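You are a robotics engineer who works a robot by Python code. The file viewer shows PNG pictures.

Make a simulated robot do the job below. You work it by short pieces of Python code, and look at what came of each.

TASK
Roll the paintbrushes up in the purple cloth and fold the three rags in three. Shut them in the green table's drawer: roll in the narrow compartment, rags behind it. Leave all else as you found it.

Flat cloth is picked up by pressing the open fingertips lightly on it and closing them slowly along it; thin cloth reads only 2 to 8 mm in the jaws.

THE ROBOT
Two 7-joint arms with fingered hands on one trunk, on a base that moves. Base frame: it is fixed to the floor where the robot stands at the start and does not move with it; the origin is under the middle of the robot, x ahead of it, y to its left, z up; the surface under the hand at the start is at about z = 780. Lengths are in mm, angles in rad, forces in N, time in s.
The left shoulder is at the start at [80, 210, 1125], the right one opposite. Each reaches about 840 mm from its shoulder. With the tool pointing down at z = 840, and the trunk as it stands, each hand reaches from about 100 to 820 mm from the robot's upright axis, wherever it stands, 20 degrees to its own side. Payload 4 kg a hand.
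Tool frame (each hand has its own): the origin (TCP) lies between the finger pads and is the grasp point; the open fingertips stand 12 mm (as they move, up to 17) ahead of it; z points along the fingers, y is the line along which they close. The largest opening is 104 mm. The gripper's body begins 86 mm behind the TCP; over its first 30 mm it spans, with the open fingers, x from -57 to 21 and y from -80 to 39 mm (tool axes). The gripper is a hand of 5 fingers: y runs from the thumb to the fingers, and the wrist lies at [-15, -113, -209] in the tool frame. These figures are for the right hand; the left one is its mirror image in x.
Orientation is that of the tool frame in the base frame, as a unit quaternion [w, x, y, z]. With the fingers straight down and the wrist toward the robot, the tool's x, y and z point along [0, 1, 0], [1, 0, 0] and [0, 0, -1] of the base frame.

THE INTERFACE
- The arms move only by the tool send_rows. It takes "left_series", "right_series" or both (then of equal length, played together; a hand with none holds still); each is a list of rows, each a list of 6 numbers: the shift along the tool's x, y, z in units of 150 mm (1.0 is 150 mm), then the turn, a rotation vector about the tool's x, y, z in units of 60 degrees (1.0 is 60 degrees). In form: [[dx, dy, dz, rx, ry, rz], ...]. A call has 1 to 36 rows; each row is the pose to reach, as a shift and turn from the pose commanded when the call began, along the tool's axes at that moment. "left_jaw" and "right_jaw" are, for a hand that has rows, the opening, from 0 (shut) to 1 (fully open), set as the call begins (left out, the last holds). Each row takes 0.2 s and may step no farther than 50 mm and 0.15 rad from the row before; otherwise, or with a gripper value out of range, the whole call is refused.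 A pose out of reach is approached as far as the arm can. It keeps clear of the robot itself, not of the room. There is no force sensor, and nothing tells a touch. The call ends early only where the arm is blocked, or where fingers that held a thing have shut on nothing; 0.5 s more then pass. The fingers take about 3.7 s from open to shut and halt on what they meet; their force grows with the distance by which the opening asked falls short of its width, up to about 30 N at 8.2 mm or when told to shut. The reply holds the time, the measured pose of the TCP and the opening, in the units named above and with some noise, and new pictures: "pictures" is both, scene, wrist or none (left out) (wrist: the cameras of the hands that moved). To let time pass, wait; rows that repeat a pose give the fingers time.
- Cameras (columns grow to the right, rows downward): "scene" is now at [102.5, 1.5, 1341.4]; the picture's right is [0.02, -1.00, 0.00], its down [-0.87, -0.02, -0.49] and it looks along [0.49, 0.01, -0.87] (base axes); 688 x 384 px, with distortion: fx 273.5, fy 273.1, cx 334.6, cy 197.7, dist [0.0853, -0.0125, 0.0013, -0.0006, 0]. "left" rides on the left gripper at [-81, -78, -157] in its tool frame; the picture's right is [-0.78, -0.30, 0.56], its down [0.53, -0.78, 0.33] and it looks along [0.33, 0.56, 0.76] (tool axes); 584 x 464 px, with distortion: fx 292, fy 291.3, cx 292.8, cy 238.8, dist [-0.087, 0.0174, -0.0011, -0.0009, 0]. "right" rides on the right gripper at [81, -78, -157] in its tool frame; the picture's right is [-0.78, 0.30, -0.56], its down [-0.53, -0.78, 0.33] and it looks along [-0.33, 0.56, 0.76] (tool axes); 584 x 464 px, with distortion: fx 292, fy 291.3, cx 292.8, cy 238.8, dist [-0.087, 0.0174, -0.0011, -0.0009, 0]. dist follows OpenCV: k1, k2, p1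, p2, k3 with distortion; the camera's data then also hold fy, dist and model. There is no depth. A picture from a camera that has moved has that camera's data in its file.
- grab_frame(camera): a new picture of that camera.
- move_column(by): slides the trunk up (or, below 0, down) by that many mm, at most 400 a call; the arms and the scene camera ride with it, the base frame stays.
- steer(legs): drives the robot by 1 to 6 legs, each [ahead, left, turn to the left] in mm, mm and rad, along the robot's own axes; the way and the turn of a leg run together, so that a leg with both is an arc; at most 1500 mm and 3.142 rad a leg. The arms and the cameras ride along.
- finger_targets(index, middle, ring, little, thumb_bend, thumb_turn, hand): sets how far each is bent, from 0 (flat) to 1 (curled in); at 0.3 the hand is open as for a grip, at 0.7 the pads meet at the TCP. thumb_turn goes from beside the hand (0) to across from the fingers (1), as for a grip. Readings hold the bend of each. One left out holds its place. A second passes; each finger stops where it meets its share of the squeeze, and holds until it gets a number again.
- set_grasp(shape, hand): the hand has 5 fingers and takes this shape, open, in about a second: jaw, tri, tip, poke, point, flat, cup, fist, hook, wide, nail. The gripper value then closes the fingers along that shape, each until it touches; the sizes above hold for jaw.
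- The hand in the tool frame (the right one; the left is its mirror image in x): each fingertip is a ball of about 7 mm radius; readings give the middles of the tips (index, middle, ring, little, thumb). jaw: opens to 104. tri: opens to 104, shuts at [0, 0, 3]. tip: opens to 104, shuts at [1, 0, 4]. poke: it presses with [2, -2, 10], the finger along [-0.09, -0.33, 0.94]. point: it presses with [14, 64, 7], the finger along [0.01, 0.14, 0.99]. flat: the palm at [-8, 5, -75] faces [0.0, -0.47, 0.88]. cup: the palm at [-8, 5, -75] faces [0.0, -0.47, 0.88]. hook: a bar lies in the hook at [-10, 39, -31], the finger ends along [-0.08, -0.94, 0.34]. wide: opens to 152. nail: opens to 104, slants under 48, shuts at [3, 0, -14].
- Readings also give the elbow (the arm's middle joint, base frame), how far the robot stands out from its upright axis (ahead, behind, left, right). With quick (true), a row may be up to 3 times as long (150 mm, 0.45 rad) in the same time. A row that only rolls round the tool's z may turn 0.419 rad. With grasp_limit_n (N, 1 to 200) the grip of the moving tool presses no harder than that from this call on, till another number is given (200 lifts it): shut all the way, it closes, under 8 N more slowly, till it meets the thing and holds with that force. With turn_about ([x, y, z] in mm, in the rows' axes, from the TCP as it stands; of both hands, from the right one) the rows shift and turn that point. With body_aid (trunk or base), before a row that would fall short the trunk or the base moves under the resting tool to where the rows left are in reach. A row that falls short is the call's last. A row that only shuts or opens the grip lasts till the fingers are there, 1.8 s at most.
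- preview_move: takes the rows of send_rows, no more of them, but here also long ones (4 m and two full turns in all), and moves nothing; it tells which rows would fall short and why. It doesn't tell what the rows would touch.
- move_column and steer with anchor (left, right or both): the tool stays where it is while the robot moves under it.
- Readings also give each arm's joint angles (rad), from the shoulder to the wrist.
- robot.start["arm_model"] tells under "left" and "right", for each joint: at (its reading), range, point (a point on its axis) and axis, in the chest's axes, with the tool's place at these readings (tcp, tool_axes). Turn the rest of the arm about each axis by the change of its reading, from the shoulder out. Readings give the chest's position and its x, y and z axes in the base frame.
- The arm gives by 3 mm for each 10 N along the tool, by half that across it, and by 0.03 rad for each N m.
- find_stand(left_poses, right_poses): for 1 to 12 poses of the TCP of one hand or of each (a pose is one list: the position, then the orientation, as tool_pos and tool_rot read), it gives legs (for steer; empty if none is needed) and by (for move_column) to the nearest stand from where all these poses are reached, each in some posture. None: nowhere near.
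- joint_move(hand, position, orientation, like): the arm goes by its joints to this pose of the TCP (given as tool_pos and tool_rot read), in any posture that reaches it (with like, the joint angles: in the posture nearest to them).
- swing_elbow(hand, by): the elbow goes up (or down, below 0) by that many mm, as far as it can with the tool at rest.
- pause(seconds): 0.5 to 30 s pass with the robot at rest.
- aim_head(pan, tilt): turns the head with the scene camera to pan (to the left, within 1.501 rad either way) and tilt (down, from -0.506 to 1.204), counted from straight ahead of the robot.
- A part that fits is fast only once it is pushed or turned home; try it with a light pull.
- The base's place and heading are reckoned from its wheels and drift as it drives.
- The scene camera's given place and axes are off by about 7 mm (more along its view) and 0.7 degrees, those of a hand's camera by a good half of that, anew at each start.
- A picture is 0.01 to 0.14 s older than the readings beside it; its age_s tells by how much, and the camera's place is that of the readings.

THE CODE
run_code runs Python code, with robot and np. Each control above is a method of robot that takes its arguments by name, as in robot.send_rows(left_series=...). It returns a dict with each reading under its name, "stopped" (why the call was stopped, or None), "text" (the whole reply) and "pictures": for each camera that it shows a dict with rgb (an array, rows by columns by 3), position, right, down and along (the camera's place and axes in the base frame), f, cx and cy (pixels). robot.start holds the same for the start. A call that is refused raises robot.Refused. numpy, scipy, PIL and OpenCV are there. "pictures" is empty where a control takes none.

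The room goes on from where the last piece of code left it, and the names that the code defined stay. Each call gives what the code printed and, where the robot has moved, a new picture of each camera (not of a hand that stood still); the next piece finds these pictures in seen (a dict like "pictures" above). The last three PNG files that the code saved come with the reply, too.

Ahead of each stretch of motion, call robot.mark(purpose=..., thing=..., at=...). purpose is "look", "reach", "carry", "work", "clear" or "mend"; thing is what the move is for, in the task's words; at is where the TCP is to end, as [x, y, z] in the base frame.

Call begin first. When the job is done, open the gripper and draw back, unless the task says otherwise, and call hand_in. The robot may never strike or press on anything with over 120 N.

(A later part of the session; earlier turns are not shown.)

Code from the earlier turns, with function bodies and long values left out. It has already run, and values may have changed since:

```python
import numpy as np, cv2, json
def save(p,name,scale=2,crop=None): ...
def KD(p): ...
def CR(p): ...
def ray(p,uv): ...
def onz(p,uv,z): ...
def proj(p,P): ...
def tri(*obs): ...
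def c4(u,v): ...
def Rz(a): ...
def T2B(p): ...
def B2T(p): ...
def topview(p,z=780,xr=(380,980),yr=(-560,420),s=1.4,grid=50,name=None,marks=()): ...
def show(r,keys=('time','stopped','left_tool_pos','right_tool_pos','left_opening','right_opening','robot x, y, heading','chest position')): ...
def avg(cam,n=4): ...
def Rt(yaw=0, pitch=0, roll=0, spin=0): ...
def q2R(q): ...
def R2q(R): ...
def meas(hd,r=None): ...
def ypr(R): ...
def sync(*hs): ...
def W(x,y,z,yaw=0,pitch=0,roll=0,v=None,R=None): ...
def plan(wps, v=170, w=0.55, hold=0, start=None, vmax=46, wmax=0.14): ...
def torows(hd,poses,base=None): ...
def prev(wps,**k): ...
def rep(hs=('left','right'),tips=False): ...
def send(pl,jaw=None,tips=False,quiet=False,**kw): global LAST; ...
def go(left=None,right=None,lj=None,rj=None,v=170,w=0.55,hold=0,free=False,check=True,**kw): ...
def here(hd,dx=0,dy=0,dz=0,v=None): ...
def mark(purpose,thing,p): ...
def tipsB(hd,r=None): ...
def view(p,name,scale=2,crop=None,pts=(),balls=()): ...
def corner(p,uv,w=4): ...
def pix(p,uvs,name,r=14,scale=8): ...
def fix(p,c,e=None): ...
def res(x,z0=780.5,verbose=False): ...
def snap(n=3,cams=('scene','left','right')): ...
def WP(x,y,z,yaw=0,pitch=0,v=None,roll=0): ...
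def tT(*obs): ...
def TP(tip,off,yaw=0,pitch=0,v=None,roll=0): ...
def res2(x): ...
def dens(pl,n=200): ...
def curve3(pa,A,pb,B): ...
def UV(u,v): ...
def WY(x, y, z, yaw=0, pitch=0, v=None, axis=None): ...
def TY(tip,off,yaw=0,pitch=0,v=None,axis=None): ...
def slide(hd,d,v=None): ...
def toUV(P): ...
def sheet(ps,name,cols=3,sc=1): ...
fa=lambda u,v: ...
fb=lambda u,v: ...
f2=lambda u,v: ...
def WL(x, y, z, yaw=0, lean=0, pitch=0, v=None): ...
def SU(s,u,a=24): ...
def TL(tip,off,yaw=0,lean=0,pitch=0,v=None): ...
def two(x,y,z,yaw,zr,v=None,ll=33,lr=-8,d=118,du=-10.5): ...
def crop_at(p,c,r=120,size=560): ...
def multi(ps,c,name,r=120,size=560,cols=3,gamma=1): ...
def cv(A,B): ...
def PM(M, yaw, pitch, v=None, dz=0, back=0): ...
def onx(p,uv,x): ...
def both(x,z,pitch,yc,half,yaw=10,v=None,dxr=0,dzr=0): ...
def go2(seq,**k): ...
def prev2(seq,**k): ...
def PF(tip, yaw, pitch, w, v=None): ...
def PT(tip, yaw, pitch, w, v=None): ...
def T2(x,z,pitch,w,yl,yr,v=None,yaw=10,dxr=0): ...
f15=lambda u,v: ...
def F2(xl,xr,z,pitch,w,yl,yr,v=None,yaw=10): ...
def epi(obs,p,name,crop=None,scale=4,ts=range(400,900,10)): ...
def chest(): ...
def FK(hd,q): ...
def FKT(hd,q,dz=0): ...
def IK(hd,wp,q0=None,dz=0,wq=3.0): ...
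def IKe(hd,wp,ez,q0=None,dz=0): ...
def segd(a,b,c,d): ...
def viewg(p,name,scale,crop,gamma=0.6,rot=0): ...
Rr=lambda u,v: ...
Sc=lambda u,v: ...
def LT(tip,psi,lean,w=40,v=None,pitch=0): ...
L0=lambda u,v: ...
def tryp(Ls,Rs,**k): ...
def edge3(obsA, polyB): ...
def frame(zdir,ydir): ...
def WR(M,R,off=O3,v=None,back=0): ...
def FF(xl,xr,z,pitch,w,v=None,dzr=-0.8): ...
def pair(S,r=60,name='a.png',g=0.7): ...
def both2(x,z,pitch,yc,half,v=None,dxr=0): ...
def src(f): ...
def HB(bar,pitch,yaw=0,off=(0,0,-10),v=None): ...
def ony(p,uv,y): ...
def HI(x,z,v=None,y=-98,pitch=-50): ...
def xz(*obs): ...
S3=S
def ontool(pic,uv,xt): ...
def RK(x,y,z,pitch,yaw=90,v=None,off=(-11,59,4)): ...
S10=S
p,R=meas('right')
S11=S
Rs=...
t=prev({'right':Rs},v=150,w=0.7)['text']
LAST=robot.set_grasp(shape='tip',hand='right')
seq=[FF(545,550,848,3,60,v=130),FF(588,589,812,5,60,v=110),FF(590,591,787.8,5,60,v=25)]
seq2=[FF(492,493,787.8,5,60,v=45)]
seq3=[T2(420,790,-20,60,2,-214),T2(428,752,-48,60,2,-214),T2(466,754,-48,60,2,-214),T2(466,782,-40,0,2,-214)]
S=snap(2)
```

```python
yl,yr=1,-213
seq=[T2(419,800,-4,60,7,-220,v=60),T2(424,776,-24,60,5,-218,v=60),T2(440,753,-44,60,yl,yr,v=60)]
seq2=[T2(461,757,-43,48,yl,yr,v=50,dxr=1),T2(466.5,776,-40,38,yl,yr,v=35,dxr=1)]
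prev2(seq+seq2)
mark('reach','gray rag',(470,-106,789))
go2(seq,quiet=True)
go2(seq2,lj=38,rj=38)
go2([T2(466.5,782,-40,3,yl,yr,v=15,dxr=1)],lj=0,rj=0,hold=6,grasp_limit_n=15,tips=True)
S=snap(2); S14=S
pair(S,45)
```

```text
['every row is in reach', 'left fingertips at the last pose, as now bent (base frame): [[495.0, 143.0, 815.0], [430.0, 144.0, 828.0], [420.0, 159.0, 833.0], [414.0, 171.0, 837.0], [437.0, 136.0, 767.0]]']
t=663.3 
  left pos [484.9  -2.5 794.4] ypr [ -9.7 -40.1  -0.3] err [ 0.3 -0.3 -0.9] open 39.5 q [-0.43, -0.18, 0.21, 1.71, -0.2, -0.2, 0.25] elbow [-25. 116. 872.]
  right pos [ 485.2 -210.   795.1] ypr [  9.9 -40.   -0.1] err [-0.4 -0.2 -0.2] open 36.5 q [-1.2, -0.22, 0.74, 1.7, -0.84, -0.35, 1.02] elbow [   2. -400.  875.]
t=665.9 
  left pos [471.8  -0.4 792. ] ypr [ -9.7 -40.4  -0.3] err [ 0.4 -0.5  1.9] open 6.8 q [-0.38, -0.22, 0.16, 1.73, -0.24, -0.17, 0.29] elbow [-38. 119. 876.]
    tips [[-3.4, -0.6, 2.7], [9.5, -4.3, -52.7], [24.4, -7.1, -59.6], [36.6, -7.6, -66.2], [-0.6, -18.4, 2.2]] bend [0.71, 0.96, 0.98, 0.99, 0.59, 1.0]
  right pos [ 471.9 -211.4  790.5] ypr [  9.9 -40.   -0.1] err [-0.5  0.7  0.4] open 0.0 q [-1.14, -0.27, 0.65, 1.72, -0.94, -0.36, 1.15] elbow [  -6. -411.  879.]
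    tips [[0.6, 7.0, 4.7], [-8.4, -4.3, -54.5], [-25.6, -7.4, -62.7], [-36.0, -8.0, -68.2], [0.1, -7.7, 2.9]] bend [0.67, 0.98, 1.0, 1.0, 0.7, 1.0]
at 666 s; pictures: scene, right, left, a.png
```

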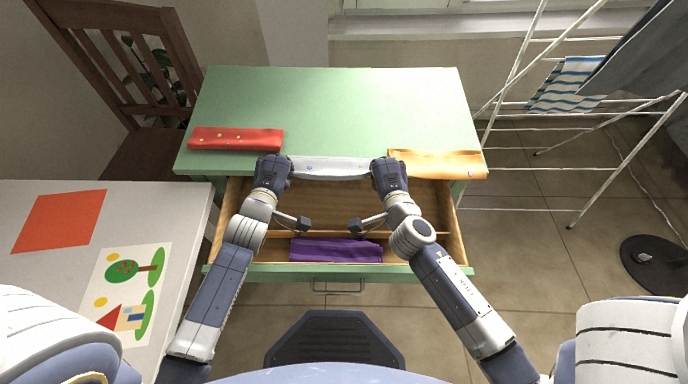

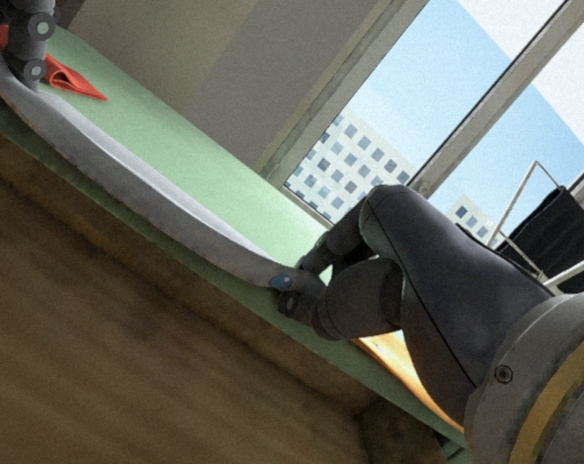

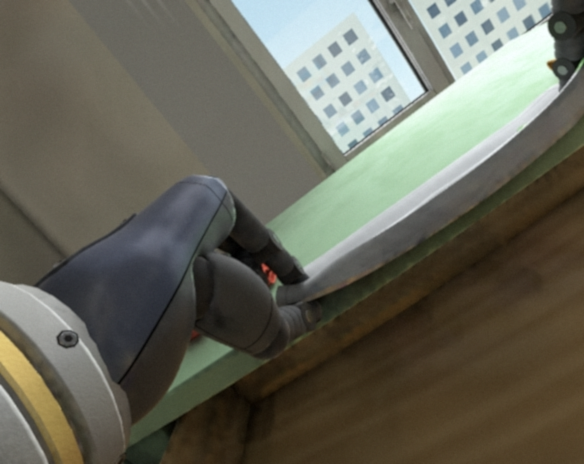

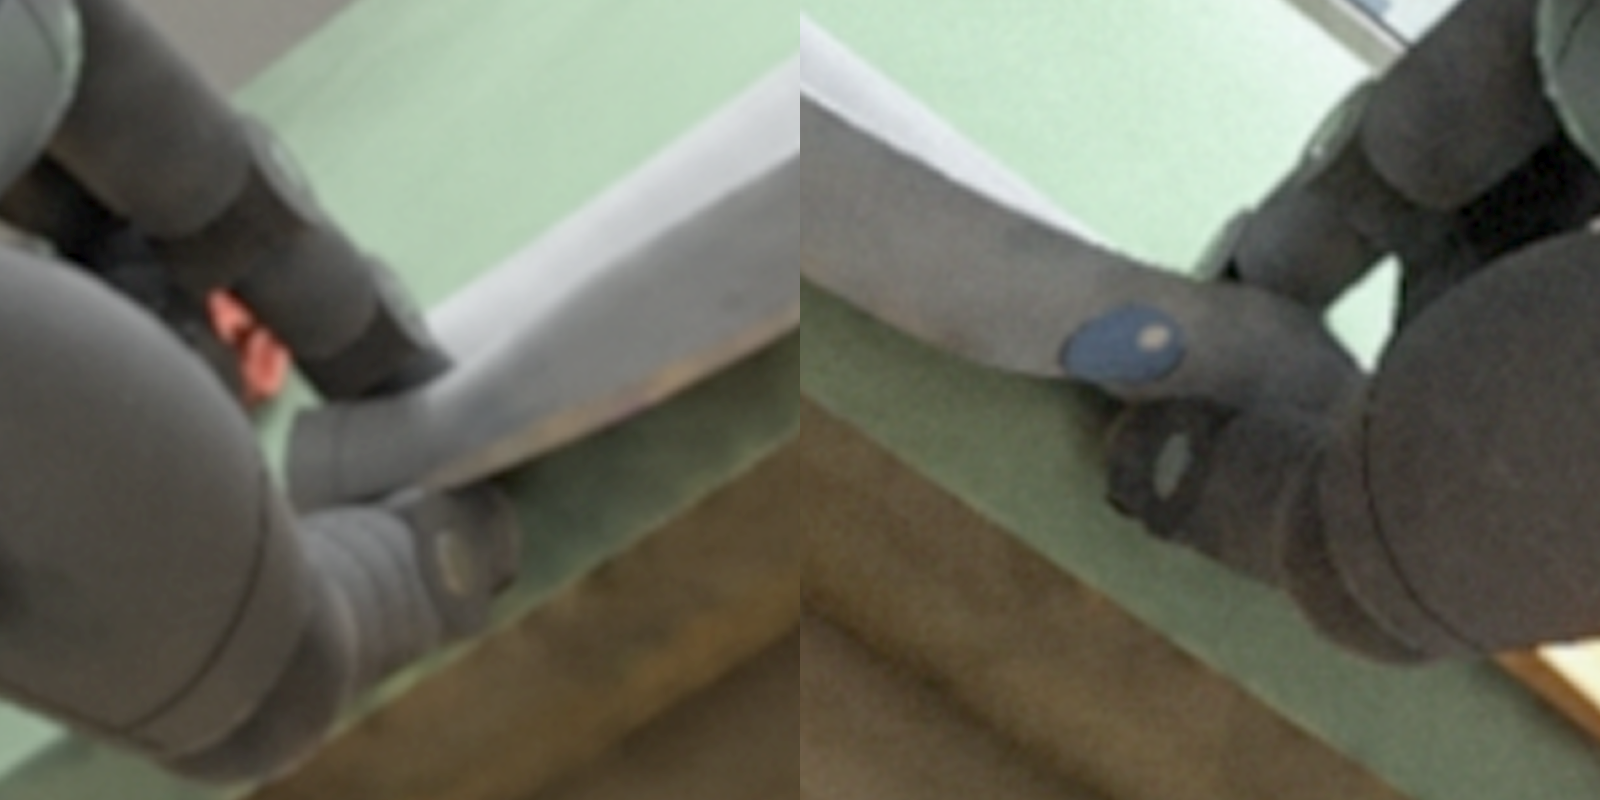

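```python
yc,hf=-106,106
mark('carry','gray rag',(430,0,700))
go2([both(474,803,-38,yc,hf,v=25,dxr=1)],hold=1,tips=True)
go2([both(480,835,-28,yc,hf,v=50),both(478,868,-15,yc,hf,v=55)],tips=True)
S=snap(2); S15=S
viewg(S['left'],'a.png',2,None,0.7); viewg(S['right'],'b.png',2,None,0.7)
```

```text
t=667.3 
  left pos [472.1   0.1 804.8] ypr [ -9.8 -38.2  -0.1] err [ 0.2 -0.3 -1. ] open 0.8 q [-0.53, -0.22, 0.29, 1.79, -0.21, -0.28, 0.28] elbow [-32. 127. 876.]
    tips [[-2.6, 0.2, 2.9], [8.9, -2.0, -58.0], [26.0, -4.1, -65.4], [38.0, -6.3, -71.7], [-0.1, -17.4, 1.7]] bend [0.71, 1.0, 1.0, 1.0, 0.62, 1.0]
  right pos [ 472.2 -211.7  806. ] ypr [  9.9 -38.    0.2] err [-0.6  0.7  0.2] open 0.0 q [-1.24, -0.28, 0.75, 1.78, -0.7, -0.43, 0.93] elbow [   0. -416.  880.]
    tips [[1.0, 5.9, 4.9], [-9.0, -3.0, -58.1], [-24.9, -4.4, -65.6], [-36.1, -4.9, -71.2], [0.1, -7.7, 2.9]] bend [0.67, 1.0, 1.0, 1.0, 0.7, 1.0]
t=669.2 
  left pos [477.4   0.6 870.3] ypr [-10.  -14.8  -0.1] err [ 0.3  0.5 -1.1] open 0.8 q [-0.56, 0.2, 0.44, 1.95, -0.02, -1.23, -0.09] elbow [ 75.  60. 867.]
    tips [[-2.6, 0.2, 2.9], [8.9, -2.0, -58.0], [26.0, -4.1, -65.4], [38.0, -6.3, -71.7], [-0.1, -17.4, 1.7]] bend [0.71, 1.0, 1.0, 1.0, 0.62, 1.0]
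  right pos [ 477.1 -211.1  871.1] ypr [  9.9 -15.   -0.1] err [ 0.   1.  -0.3] open 0.0 q [-1.26, 0.44, 1.21, 1.94, -0.2, -1.18, -0.3] elbow [  63. -208.  890.]
    tips [[1.0, 5.9, 4.9], [-9.0, -3.0, -58.1], [-24.9, -4.4, -65.6], [-36.1, -4.9, -71.2], [0.1, -7.7, 2.9]] bend [0.67, 1.0, 1.0, 1.0, 0.7, 1.0]
at 670 s; pictures: scene, right, left, a.png, b.png
```

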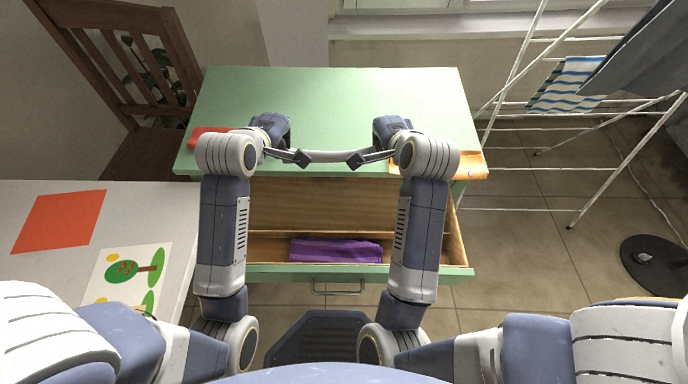

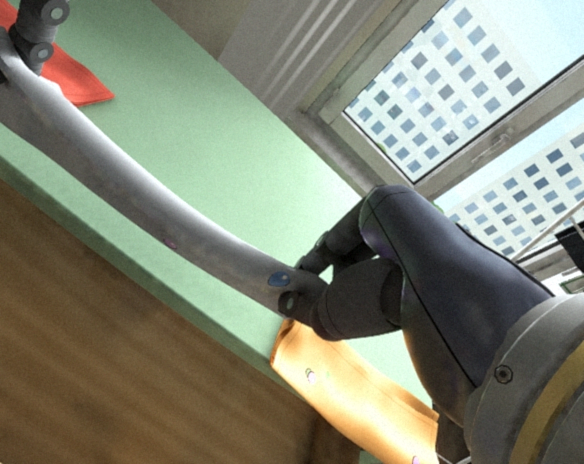

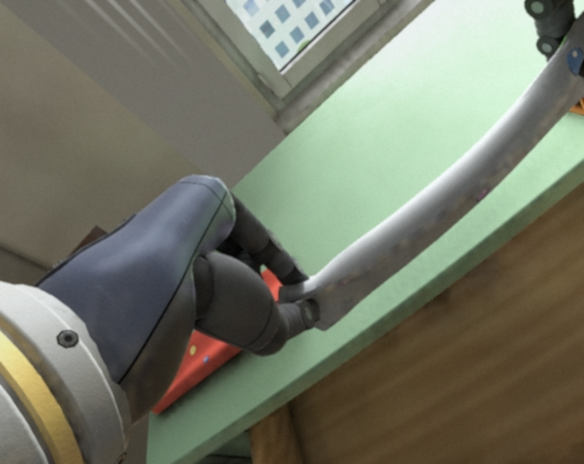

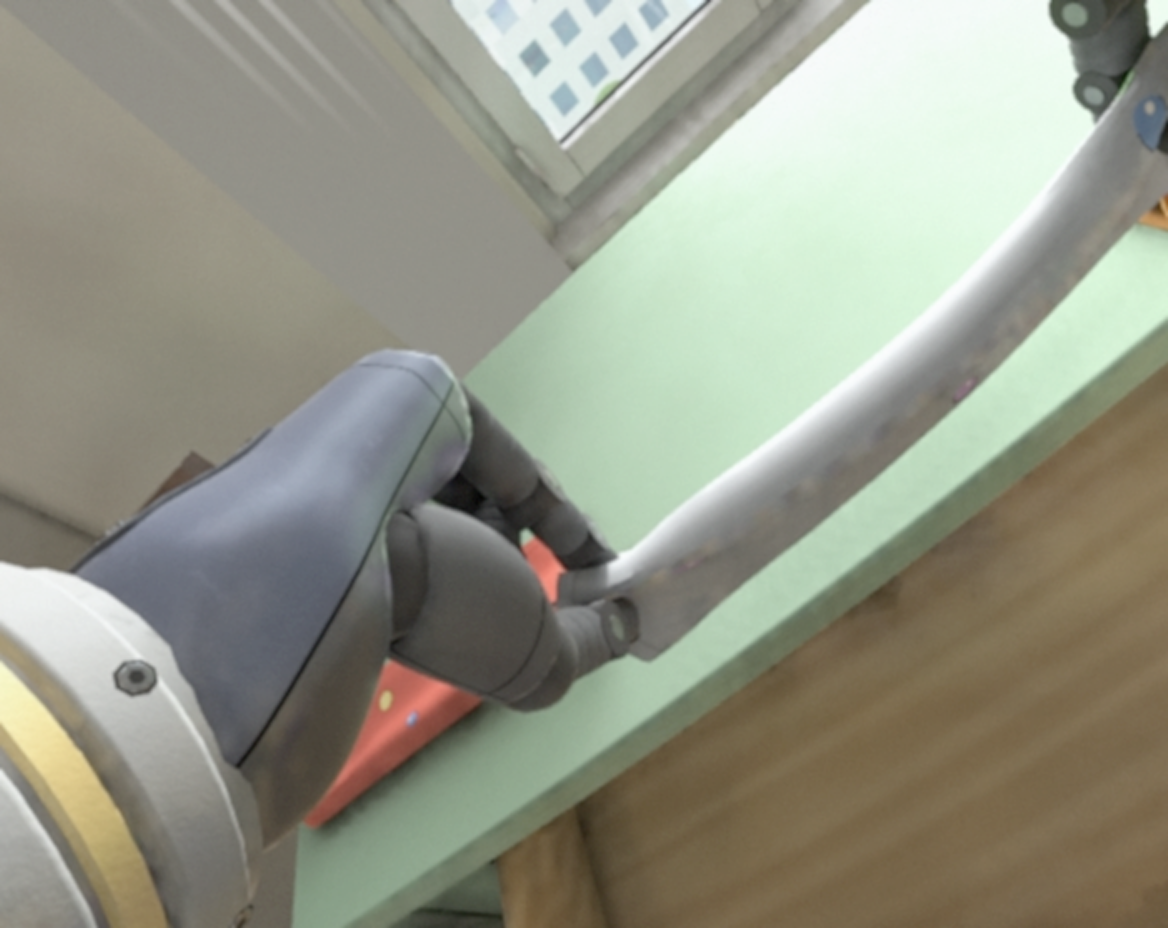

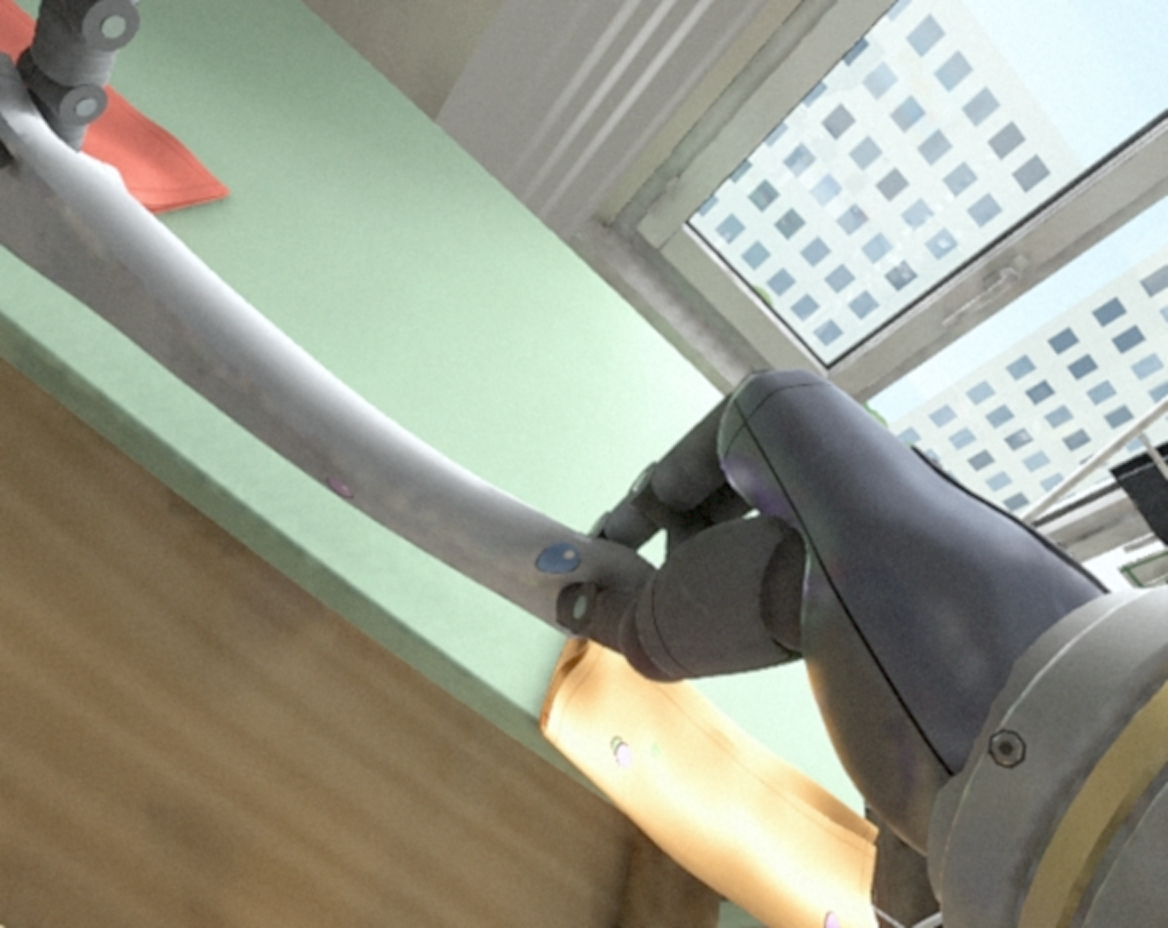

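```python
f2=lambda u,v:((u+.5)/2-.5,(v+.5)/2-.5)
L=lambda u,v:(S['left'],f2(u,v)); R_=lambda u,v:(S['right'],f2(u,v))
print('pink',tT(L(963,390),R_(340,485)),'blue',tT(L(1152,122),R_(558,558)))
print('lower edge',edge3([L(655,658),L(750,578),L(860,490),L(1000,368),L(1100,270)],[R_(-60,215),R_(0,245),R_(100,325),R_(250,435),R_(400,535),R_(560,628),R_(600,648)]))
print('upper edge',edge3([L(700,492),L(850,385),L(1000,245)],[R_(125,190),R_(250,310),R_(400,440),R_(560,530)]))
view(S['scene'],'a.png',8,(250,100,420,200))
```

```text
pink (array([ 471.6, -127.1,  835.1]), [0.5, 0.5]) blue (array([ 463. , -191.8,  883.4]), [0.5, 0.5])
lower edge [(array([480.3,  18.4, 808. ]), np.float64(0.1)), (array([526.9, -24.6, 745.4]), np.float64(0.1)), (array([481.1, -84.4, 812.9]), np.float64(0.1)), (array([ 455.9, -130.3,  852.9]), np.float64(0.2)), (array([ 455.9, -165.8,  858.6]), np.float64(0.1))]
upper edge [(array([497.1, -39.6, 849.4]), np.float64(0.0)), (array([450.8, -88.6, 892.9]), np.float64(2.5)), (array([ 469. , -148.7,  877.9]), np.float64(0.2))]
at 670 s; pictures: a.png
```

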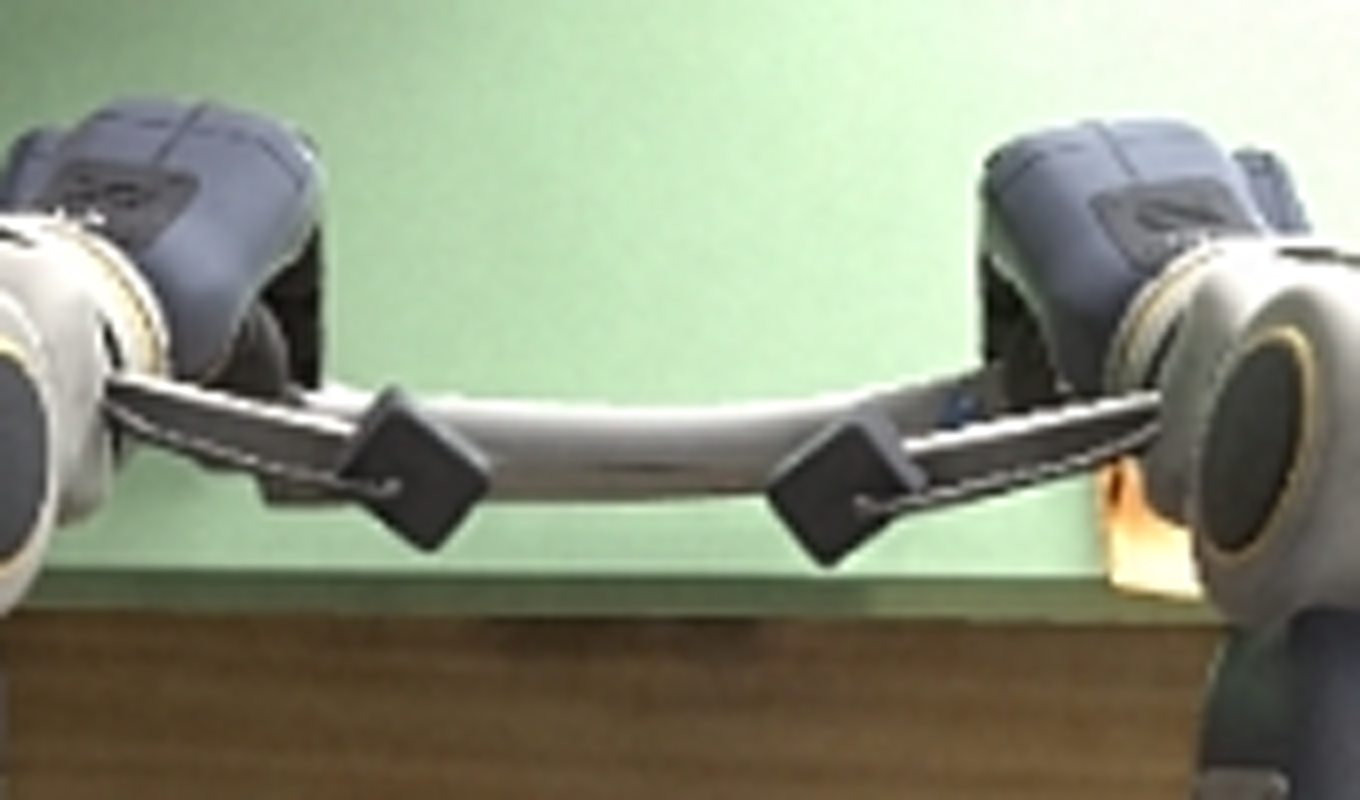

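```python
y1=4
seq=[both(455,866,-17,-72,hf,v=90),both(432,805,-22,-6,hf,v=100),both(432,742,-25,y1,hf,v=80),both(431,722,-26,y1,hf,v=40),both(417,700,-30,y1,hf,v=35)]
seq2=[both(440,689,-30,y1,hf,v=35),both(464,684,-30,y1,hf,v=35)]
t=prev({'left':[s[0] for s in seq+seq2],'right':[s[1] for s in seq+seq2]})['text']; print(t[:200])
assert t.startswith('every row')
go2(seq)
S=snap(2); S16=S
viewg(S['left'],'a.png',2,None,0.6); viewg(S['right'],'b.png',2,None,0.6)
```

```text
every row is in reach
left fingertips at the last pose, as now bent (base frame): [[412.0, 239.0, 683.0], [378.0, 246.0, 735.0], [371.0, 261.0, 741.0], [365.0, 272.0, 745.0], [397.0, 239.0, 676.0]]
ri
t=674.7 
  left pos [415.8 109.7 702.9] ypr [-10.1 -30.1   0.2] err [ 0.5 -0.6 -0.1] open 0.8 q [-0.76, -0.46, 0.66, 1.62, 1.18, -0.13, -0.93] elbow [-73. 182. 903.]
  right pos [ 414.9 -101.   702.6] ypr [ 10.  -29.7  -0. ] err [-0.4  1.3 -0.4] open 0.0 q [-1.54, -0.12, 0.64, 1.47, -1.1, -0.7, 1.4] elbow [  30. -382.  869.]
at 675 s; pictures: scene, right, left, a.png, b.png
```

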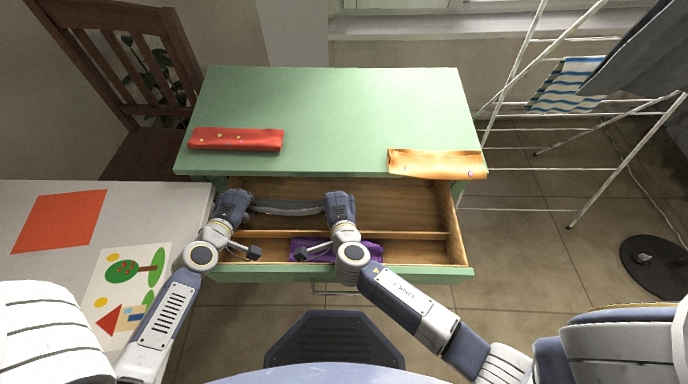

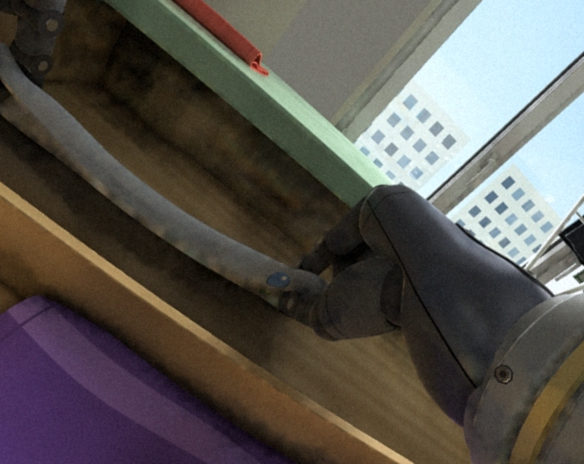

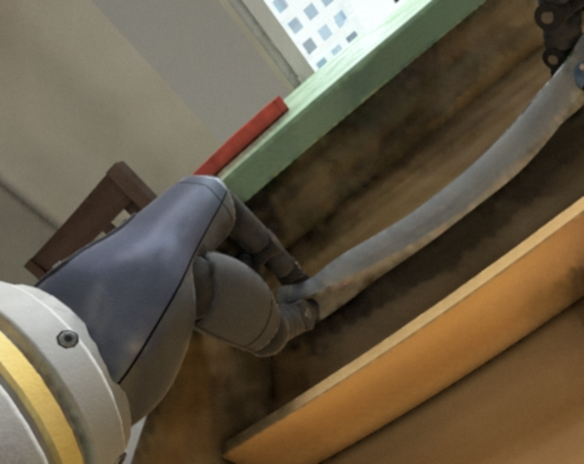

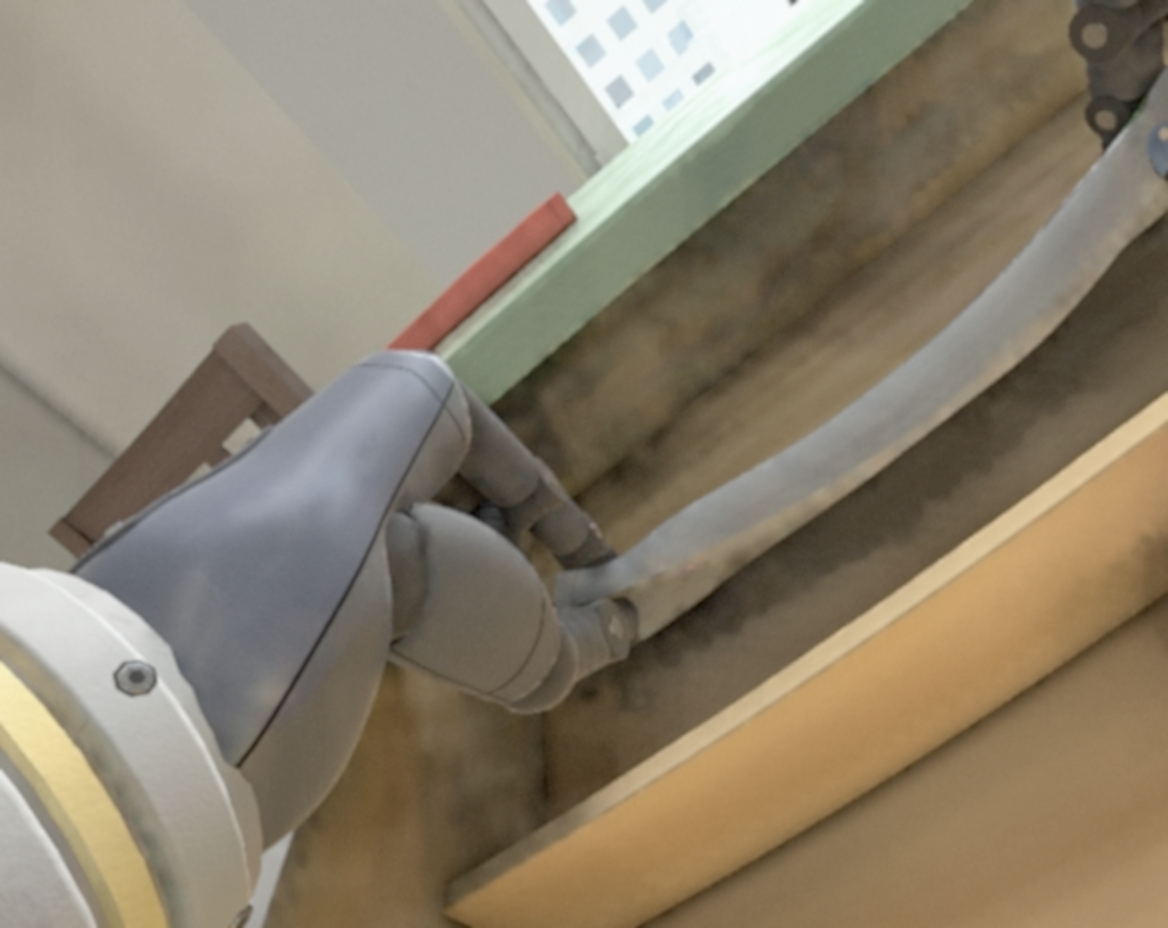

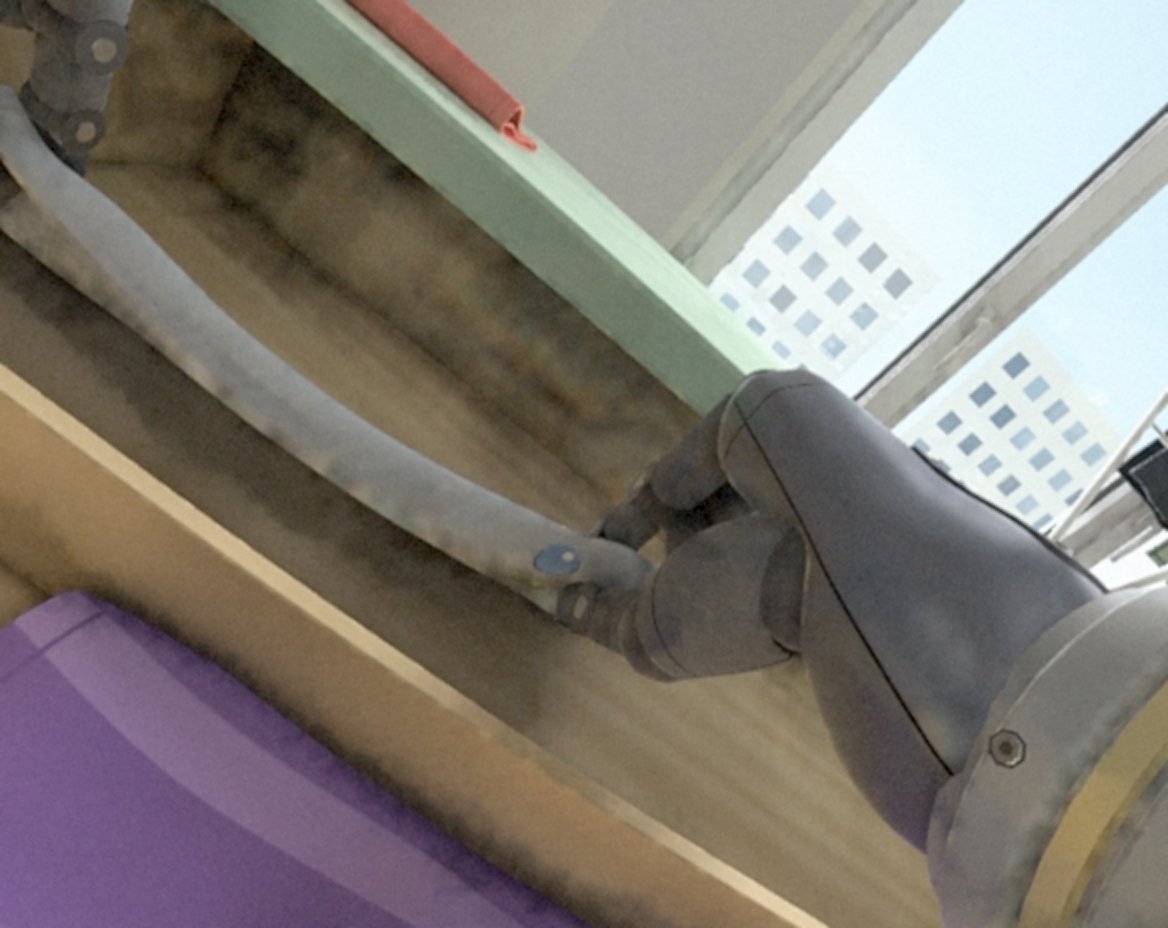

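```python
go2([both(422,690,-31,y1,hf,v=30),both(440,686,-31,y1,hf,v=30),both(463,684,-31,y1,hf,v=30)],tips=True)
S=snap(4); S17=S
viewg(S['left'],'a.png',2,None,0.55); viewg(S['right'],'b.png',2,None,0.55); viewg(S['scene'],'c.png',6,(205,150,385,260),0.6)
```

```text
t=678.2 
  left pos [461.3 109.9 686.4] ypr [-10.  -30.9  -0.1] err [ 0.1 -0.4 -0.6] open 0.8 q [-1.17, -0.41, 0.95, 1.44, 1.3, -0.06, -0.96] elbow [-23. 204. 894.]
    tips [[-2.6, 0.2, 2.9], [8.9, -2.0, -58.0], [26.0, -4.1, -65.4], [38.0, -6.3, -71.7], [-0.1, -17.4, 1.7]] bend [0.71, 1.0, 1.0, 1.0, 0.62, 1.0]
  right pos [ 460.6 -102.8  687.2] ypr [  9.9 -30.8   0.1] err [-0.6 -0.4  0.2] open 0.0 q [-1.42, 0.02, 0.76, 1.31, -1.23, -0.48, 1.38] elbow [  29. -337.  864.]
    tips [[1.0, 5.9, 4.9], [-9.0, -3.0, -58.1], [-24.9, -4.4, -65.6], [-36.1, -4.9, -71.2], [0.1, -7.7, 2.9]] bend [0.67, 1.0, 1.0, 1.0, 0.7, 1.0]
at 678 s; pictures: scene, right, left, a.png, b.png, c.png
```

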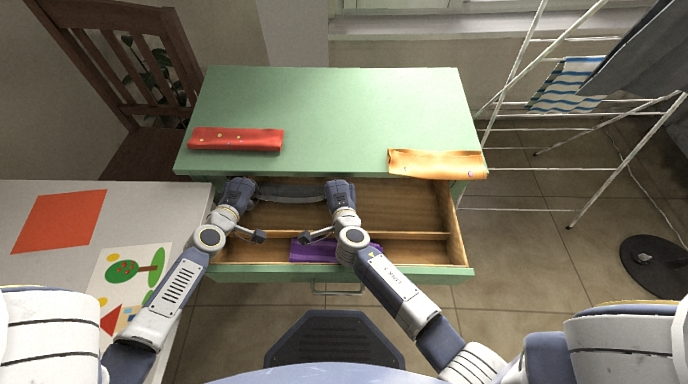

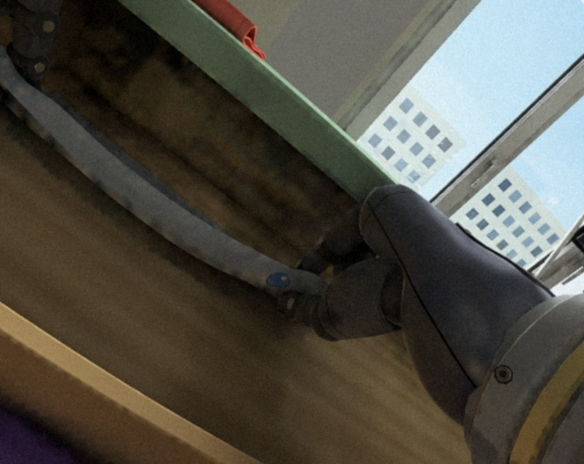

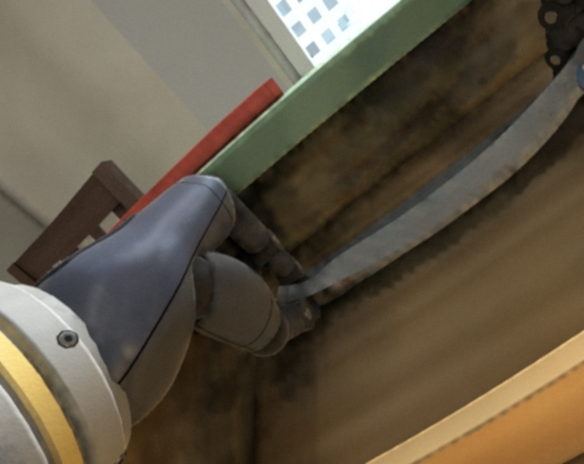

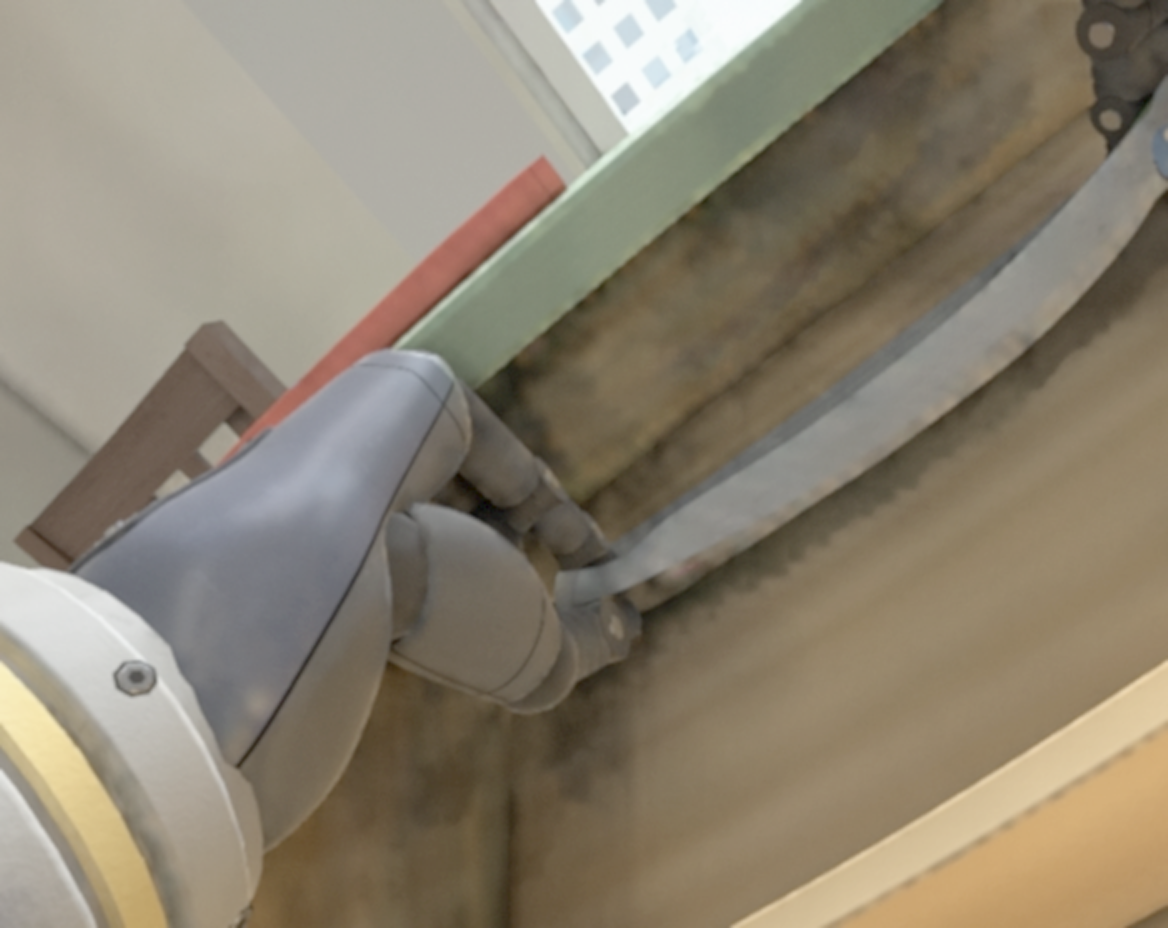

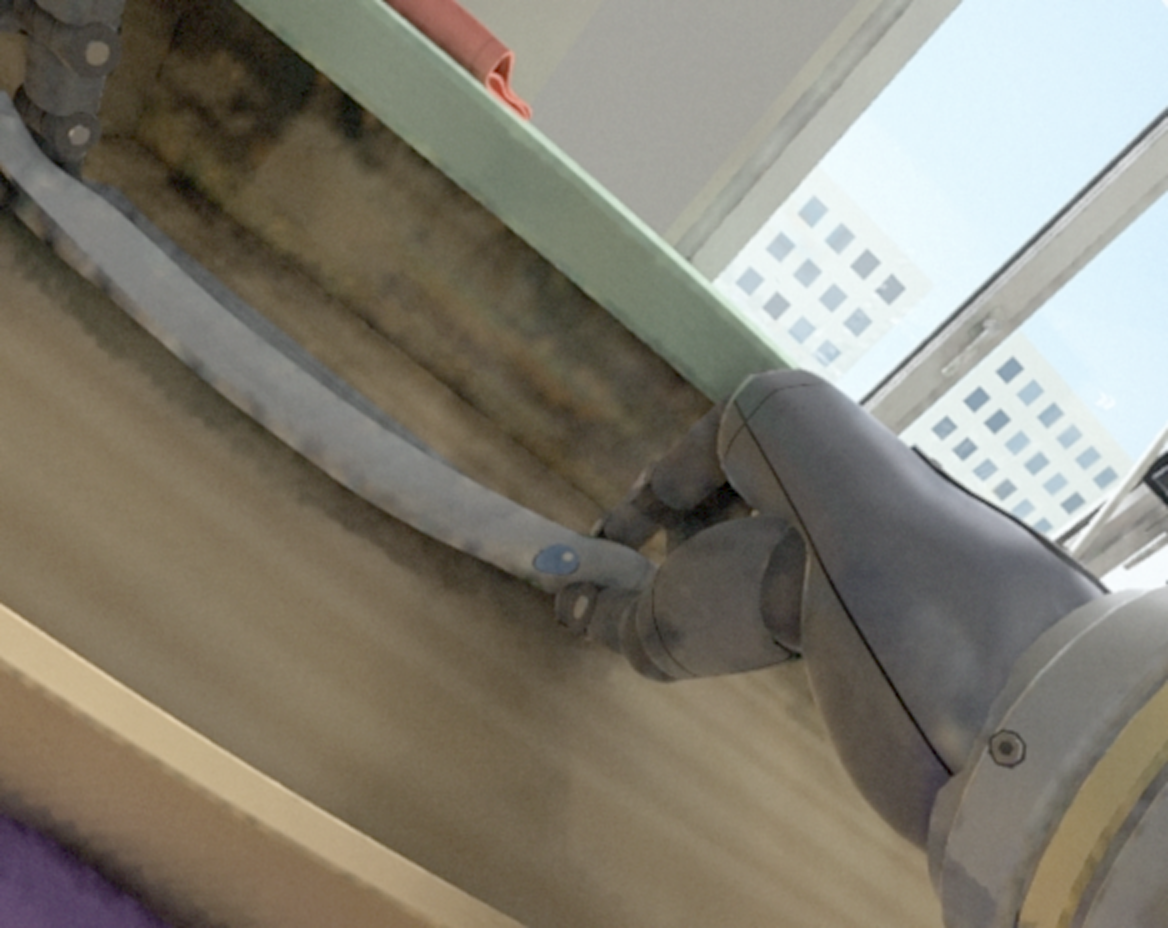

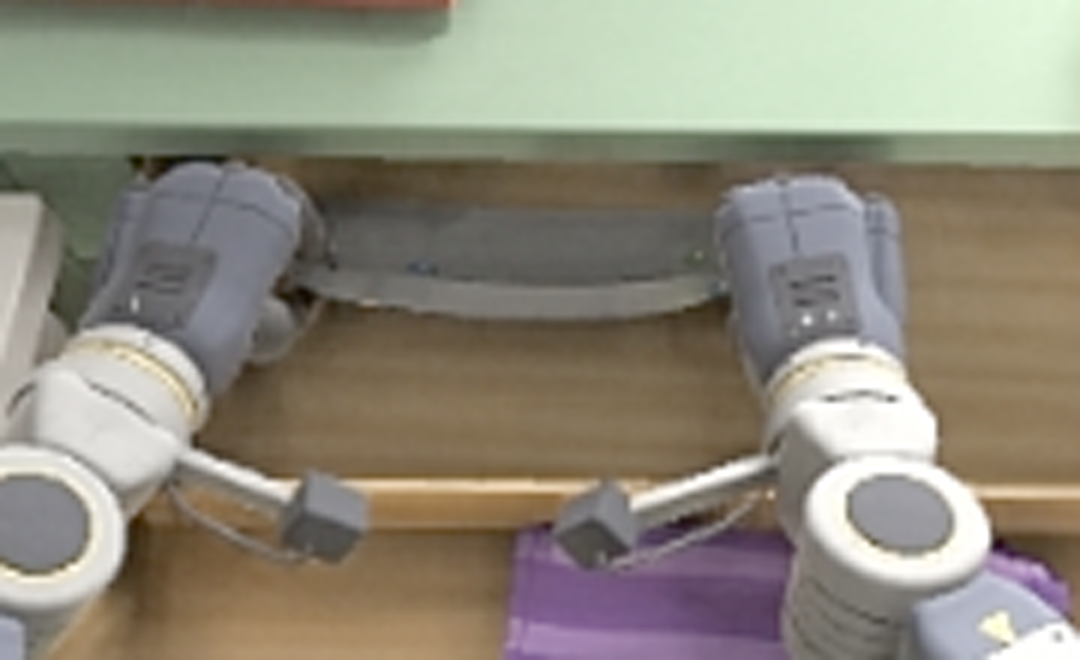

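```python
mark('clear','gray rag',(410,4,740))
go2([both(458,685,-31,y1,hf,v=8),both(448,686,-30,y1,hf,v=18),both(425,688,-28,y1,hf,v=35),both(412,745,-20,y1,hf,v=70)],lj=32,rj=32,tips=True)
S=snap(5); S18=S
viewg(S['left'],'a.png',2,None,0.55); viewg(S['right'],'b.png',2,None,0.55); viewg(S['scene'],'c.png',6,(205,150,385,260),0.6)
print('chair top',tT((S3['scene'],(165,8)),(S3['right'],(378,71))))
```

```text
t=682.4 
  left pos [411.3 109.4 748. ] ypr [-10.2 -20.1  -0. ] err [ 0.4 -0.8 -0.3] open 33.4 q [-0.44, -0.32, 0.57, 1.85, 0.58, -0.63, -0.49] elbow [-61. 128. 885.]
    tips [[0.3, 23.8, 3.8], [7.7, -4.3, -47.5], [25.6, -6.9, -54.8], [35.6, -7.4, -62.4], [0.1, -25.5, 3.2]] bend [0.57, 0.93, 0.95, 0.96, 0.58, 1.0]
  right pos [ 410.1 -101.6  747.8] ypr [ 10.1 -20.1  -0.1] err [-0.7  0.6 -0.5] open 31.2 q [-1.46, -0.06, 0.66, 1.68, -0.66, -0.87, 0.86] elbow [  28. -361.  866.]
    tips [[0.1, 22.5, 3.8], [-8.4, -3.6, -48.2], [-24.7, -7.7, -54.5], [-36.5, -7.8, -62.2], [0.2, -24.6, 3.1]] bend [0.57, 0.93, 0.95, 0.96, 0.57, 1.0]
chair top (array([747.7, 297.9, 966.8]), [47.8, 47.8])
at 682 s; pictures: scene, right, left, a.png, b.png, c.png
```

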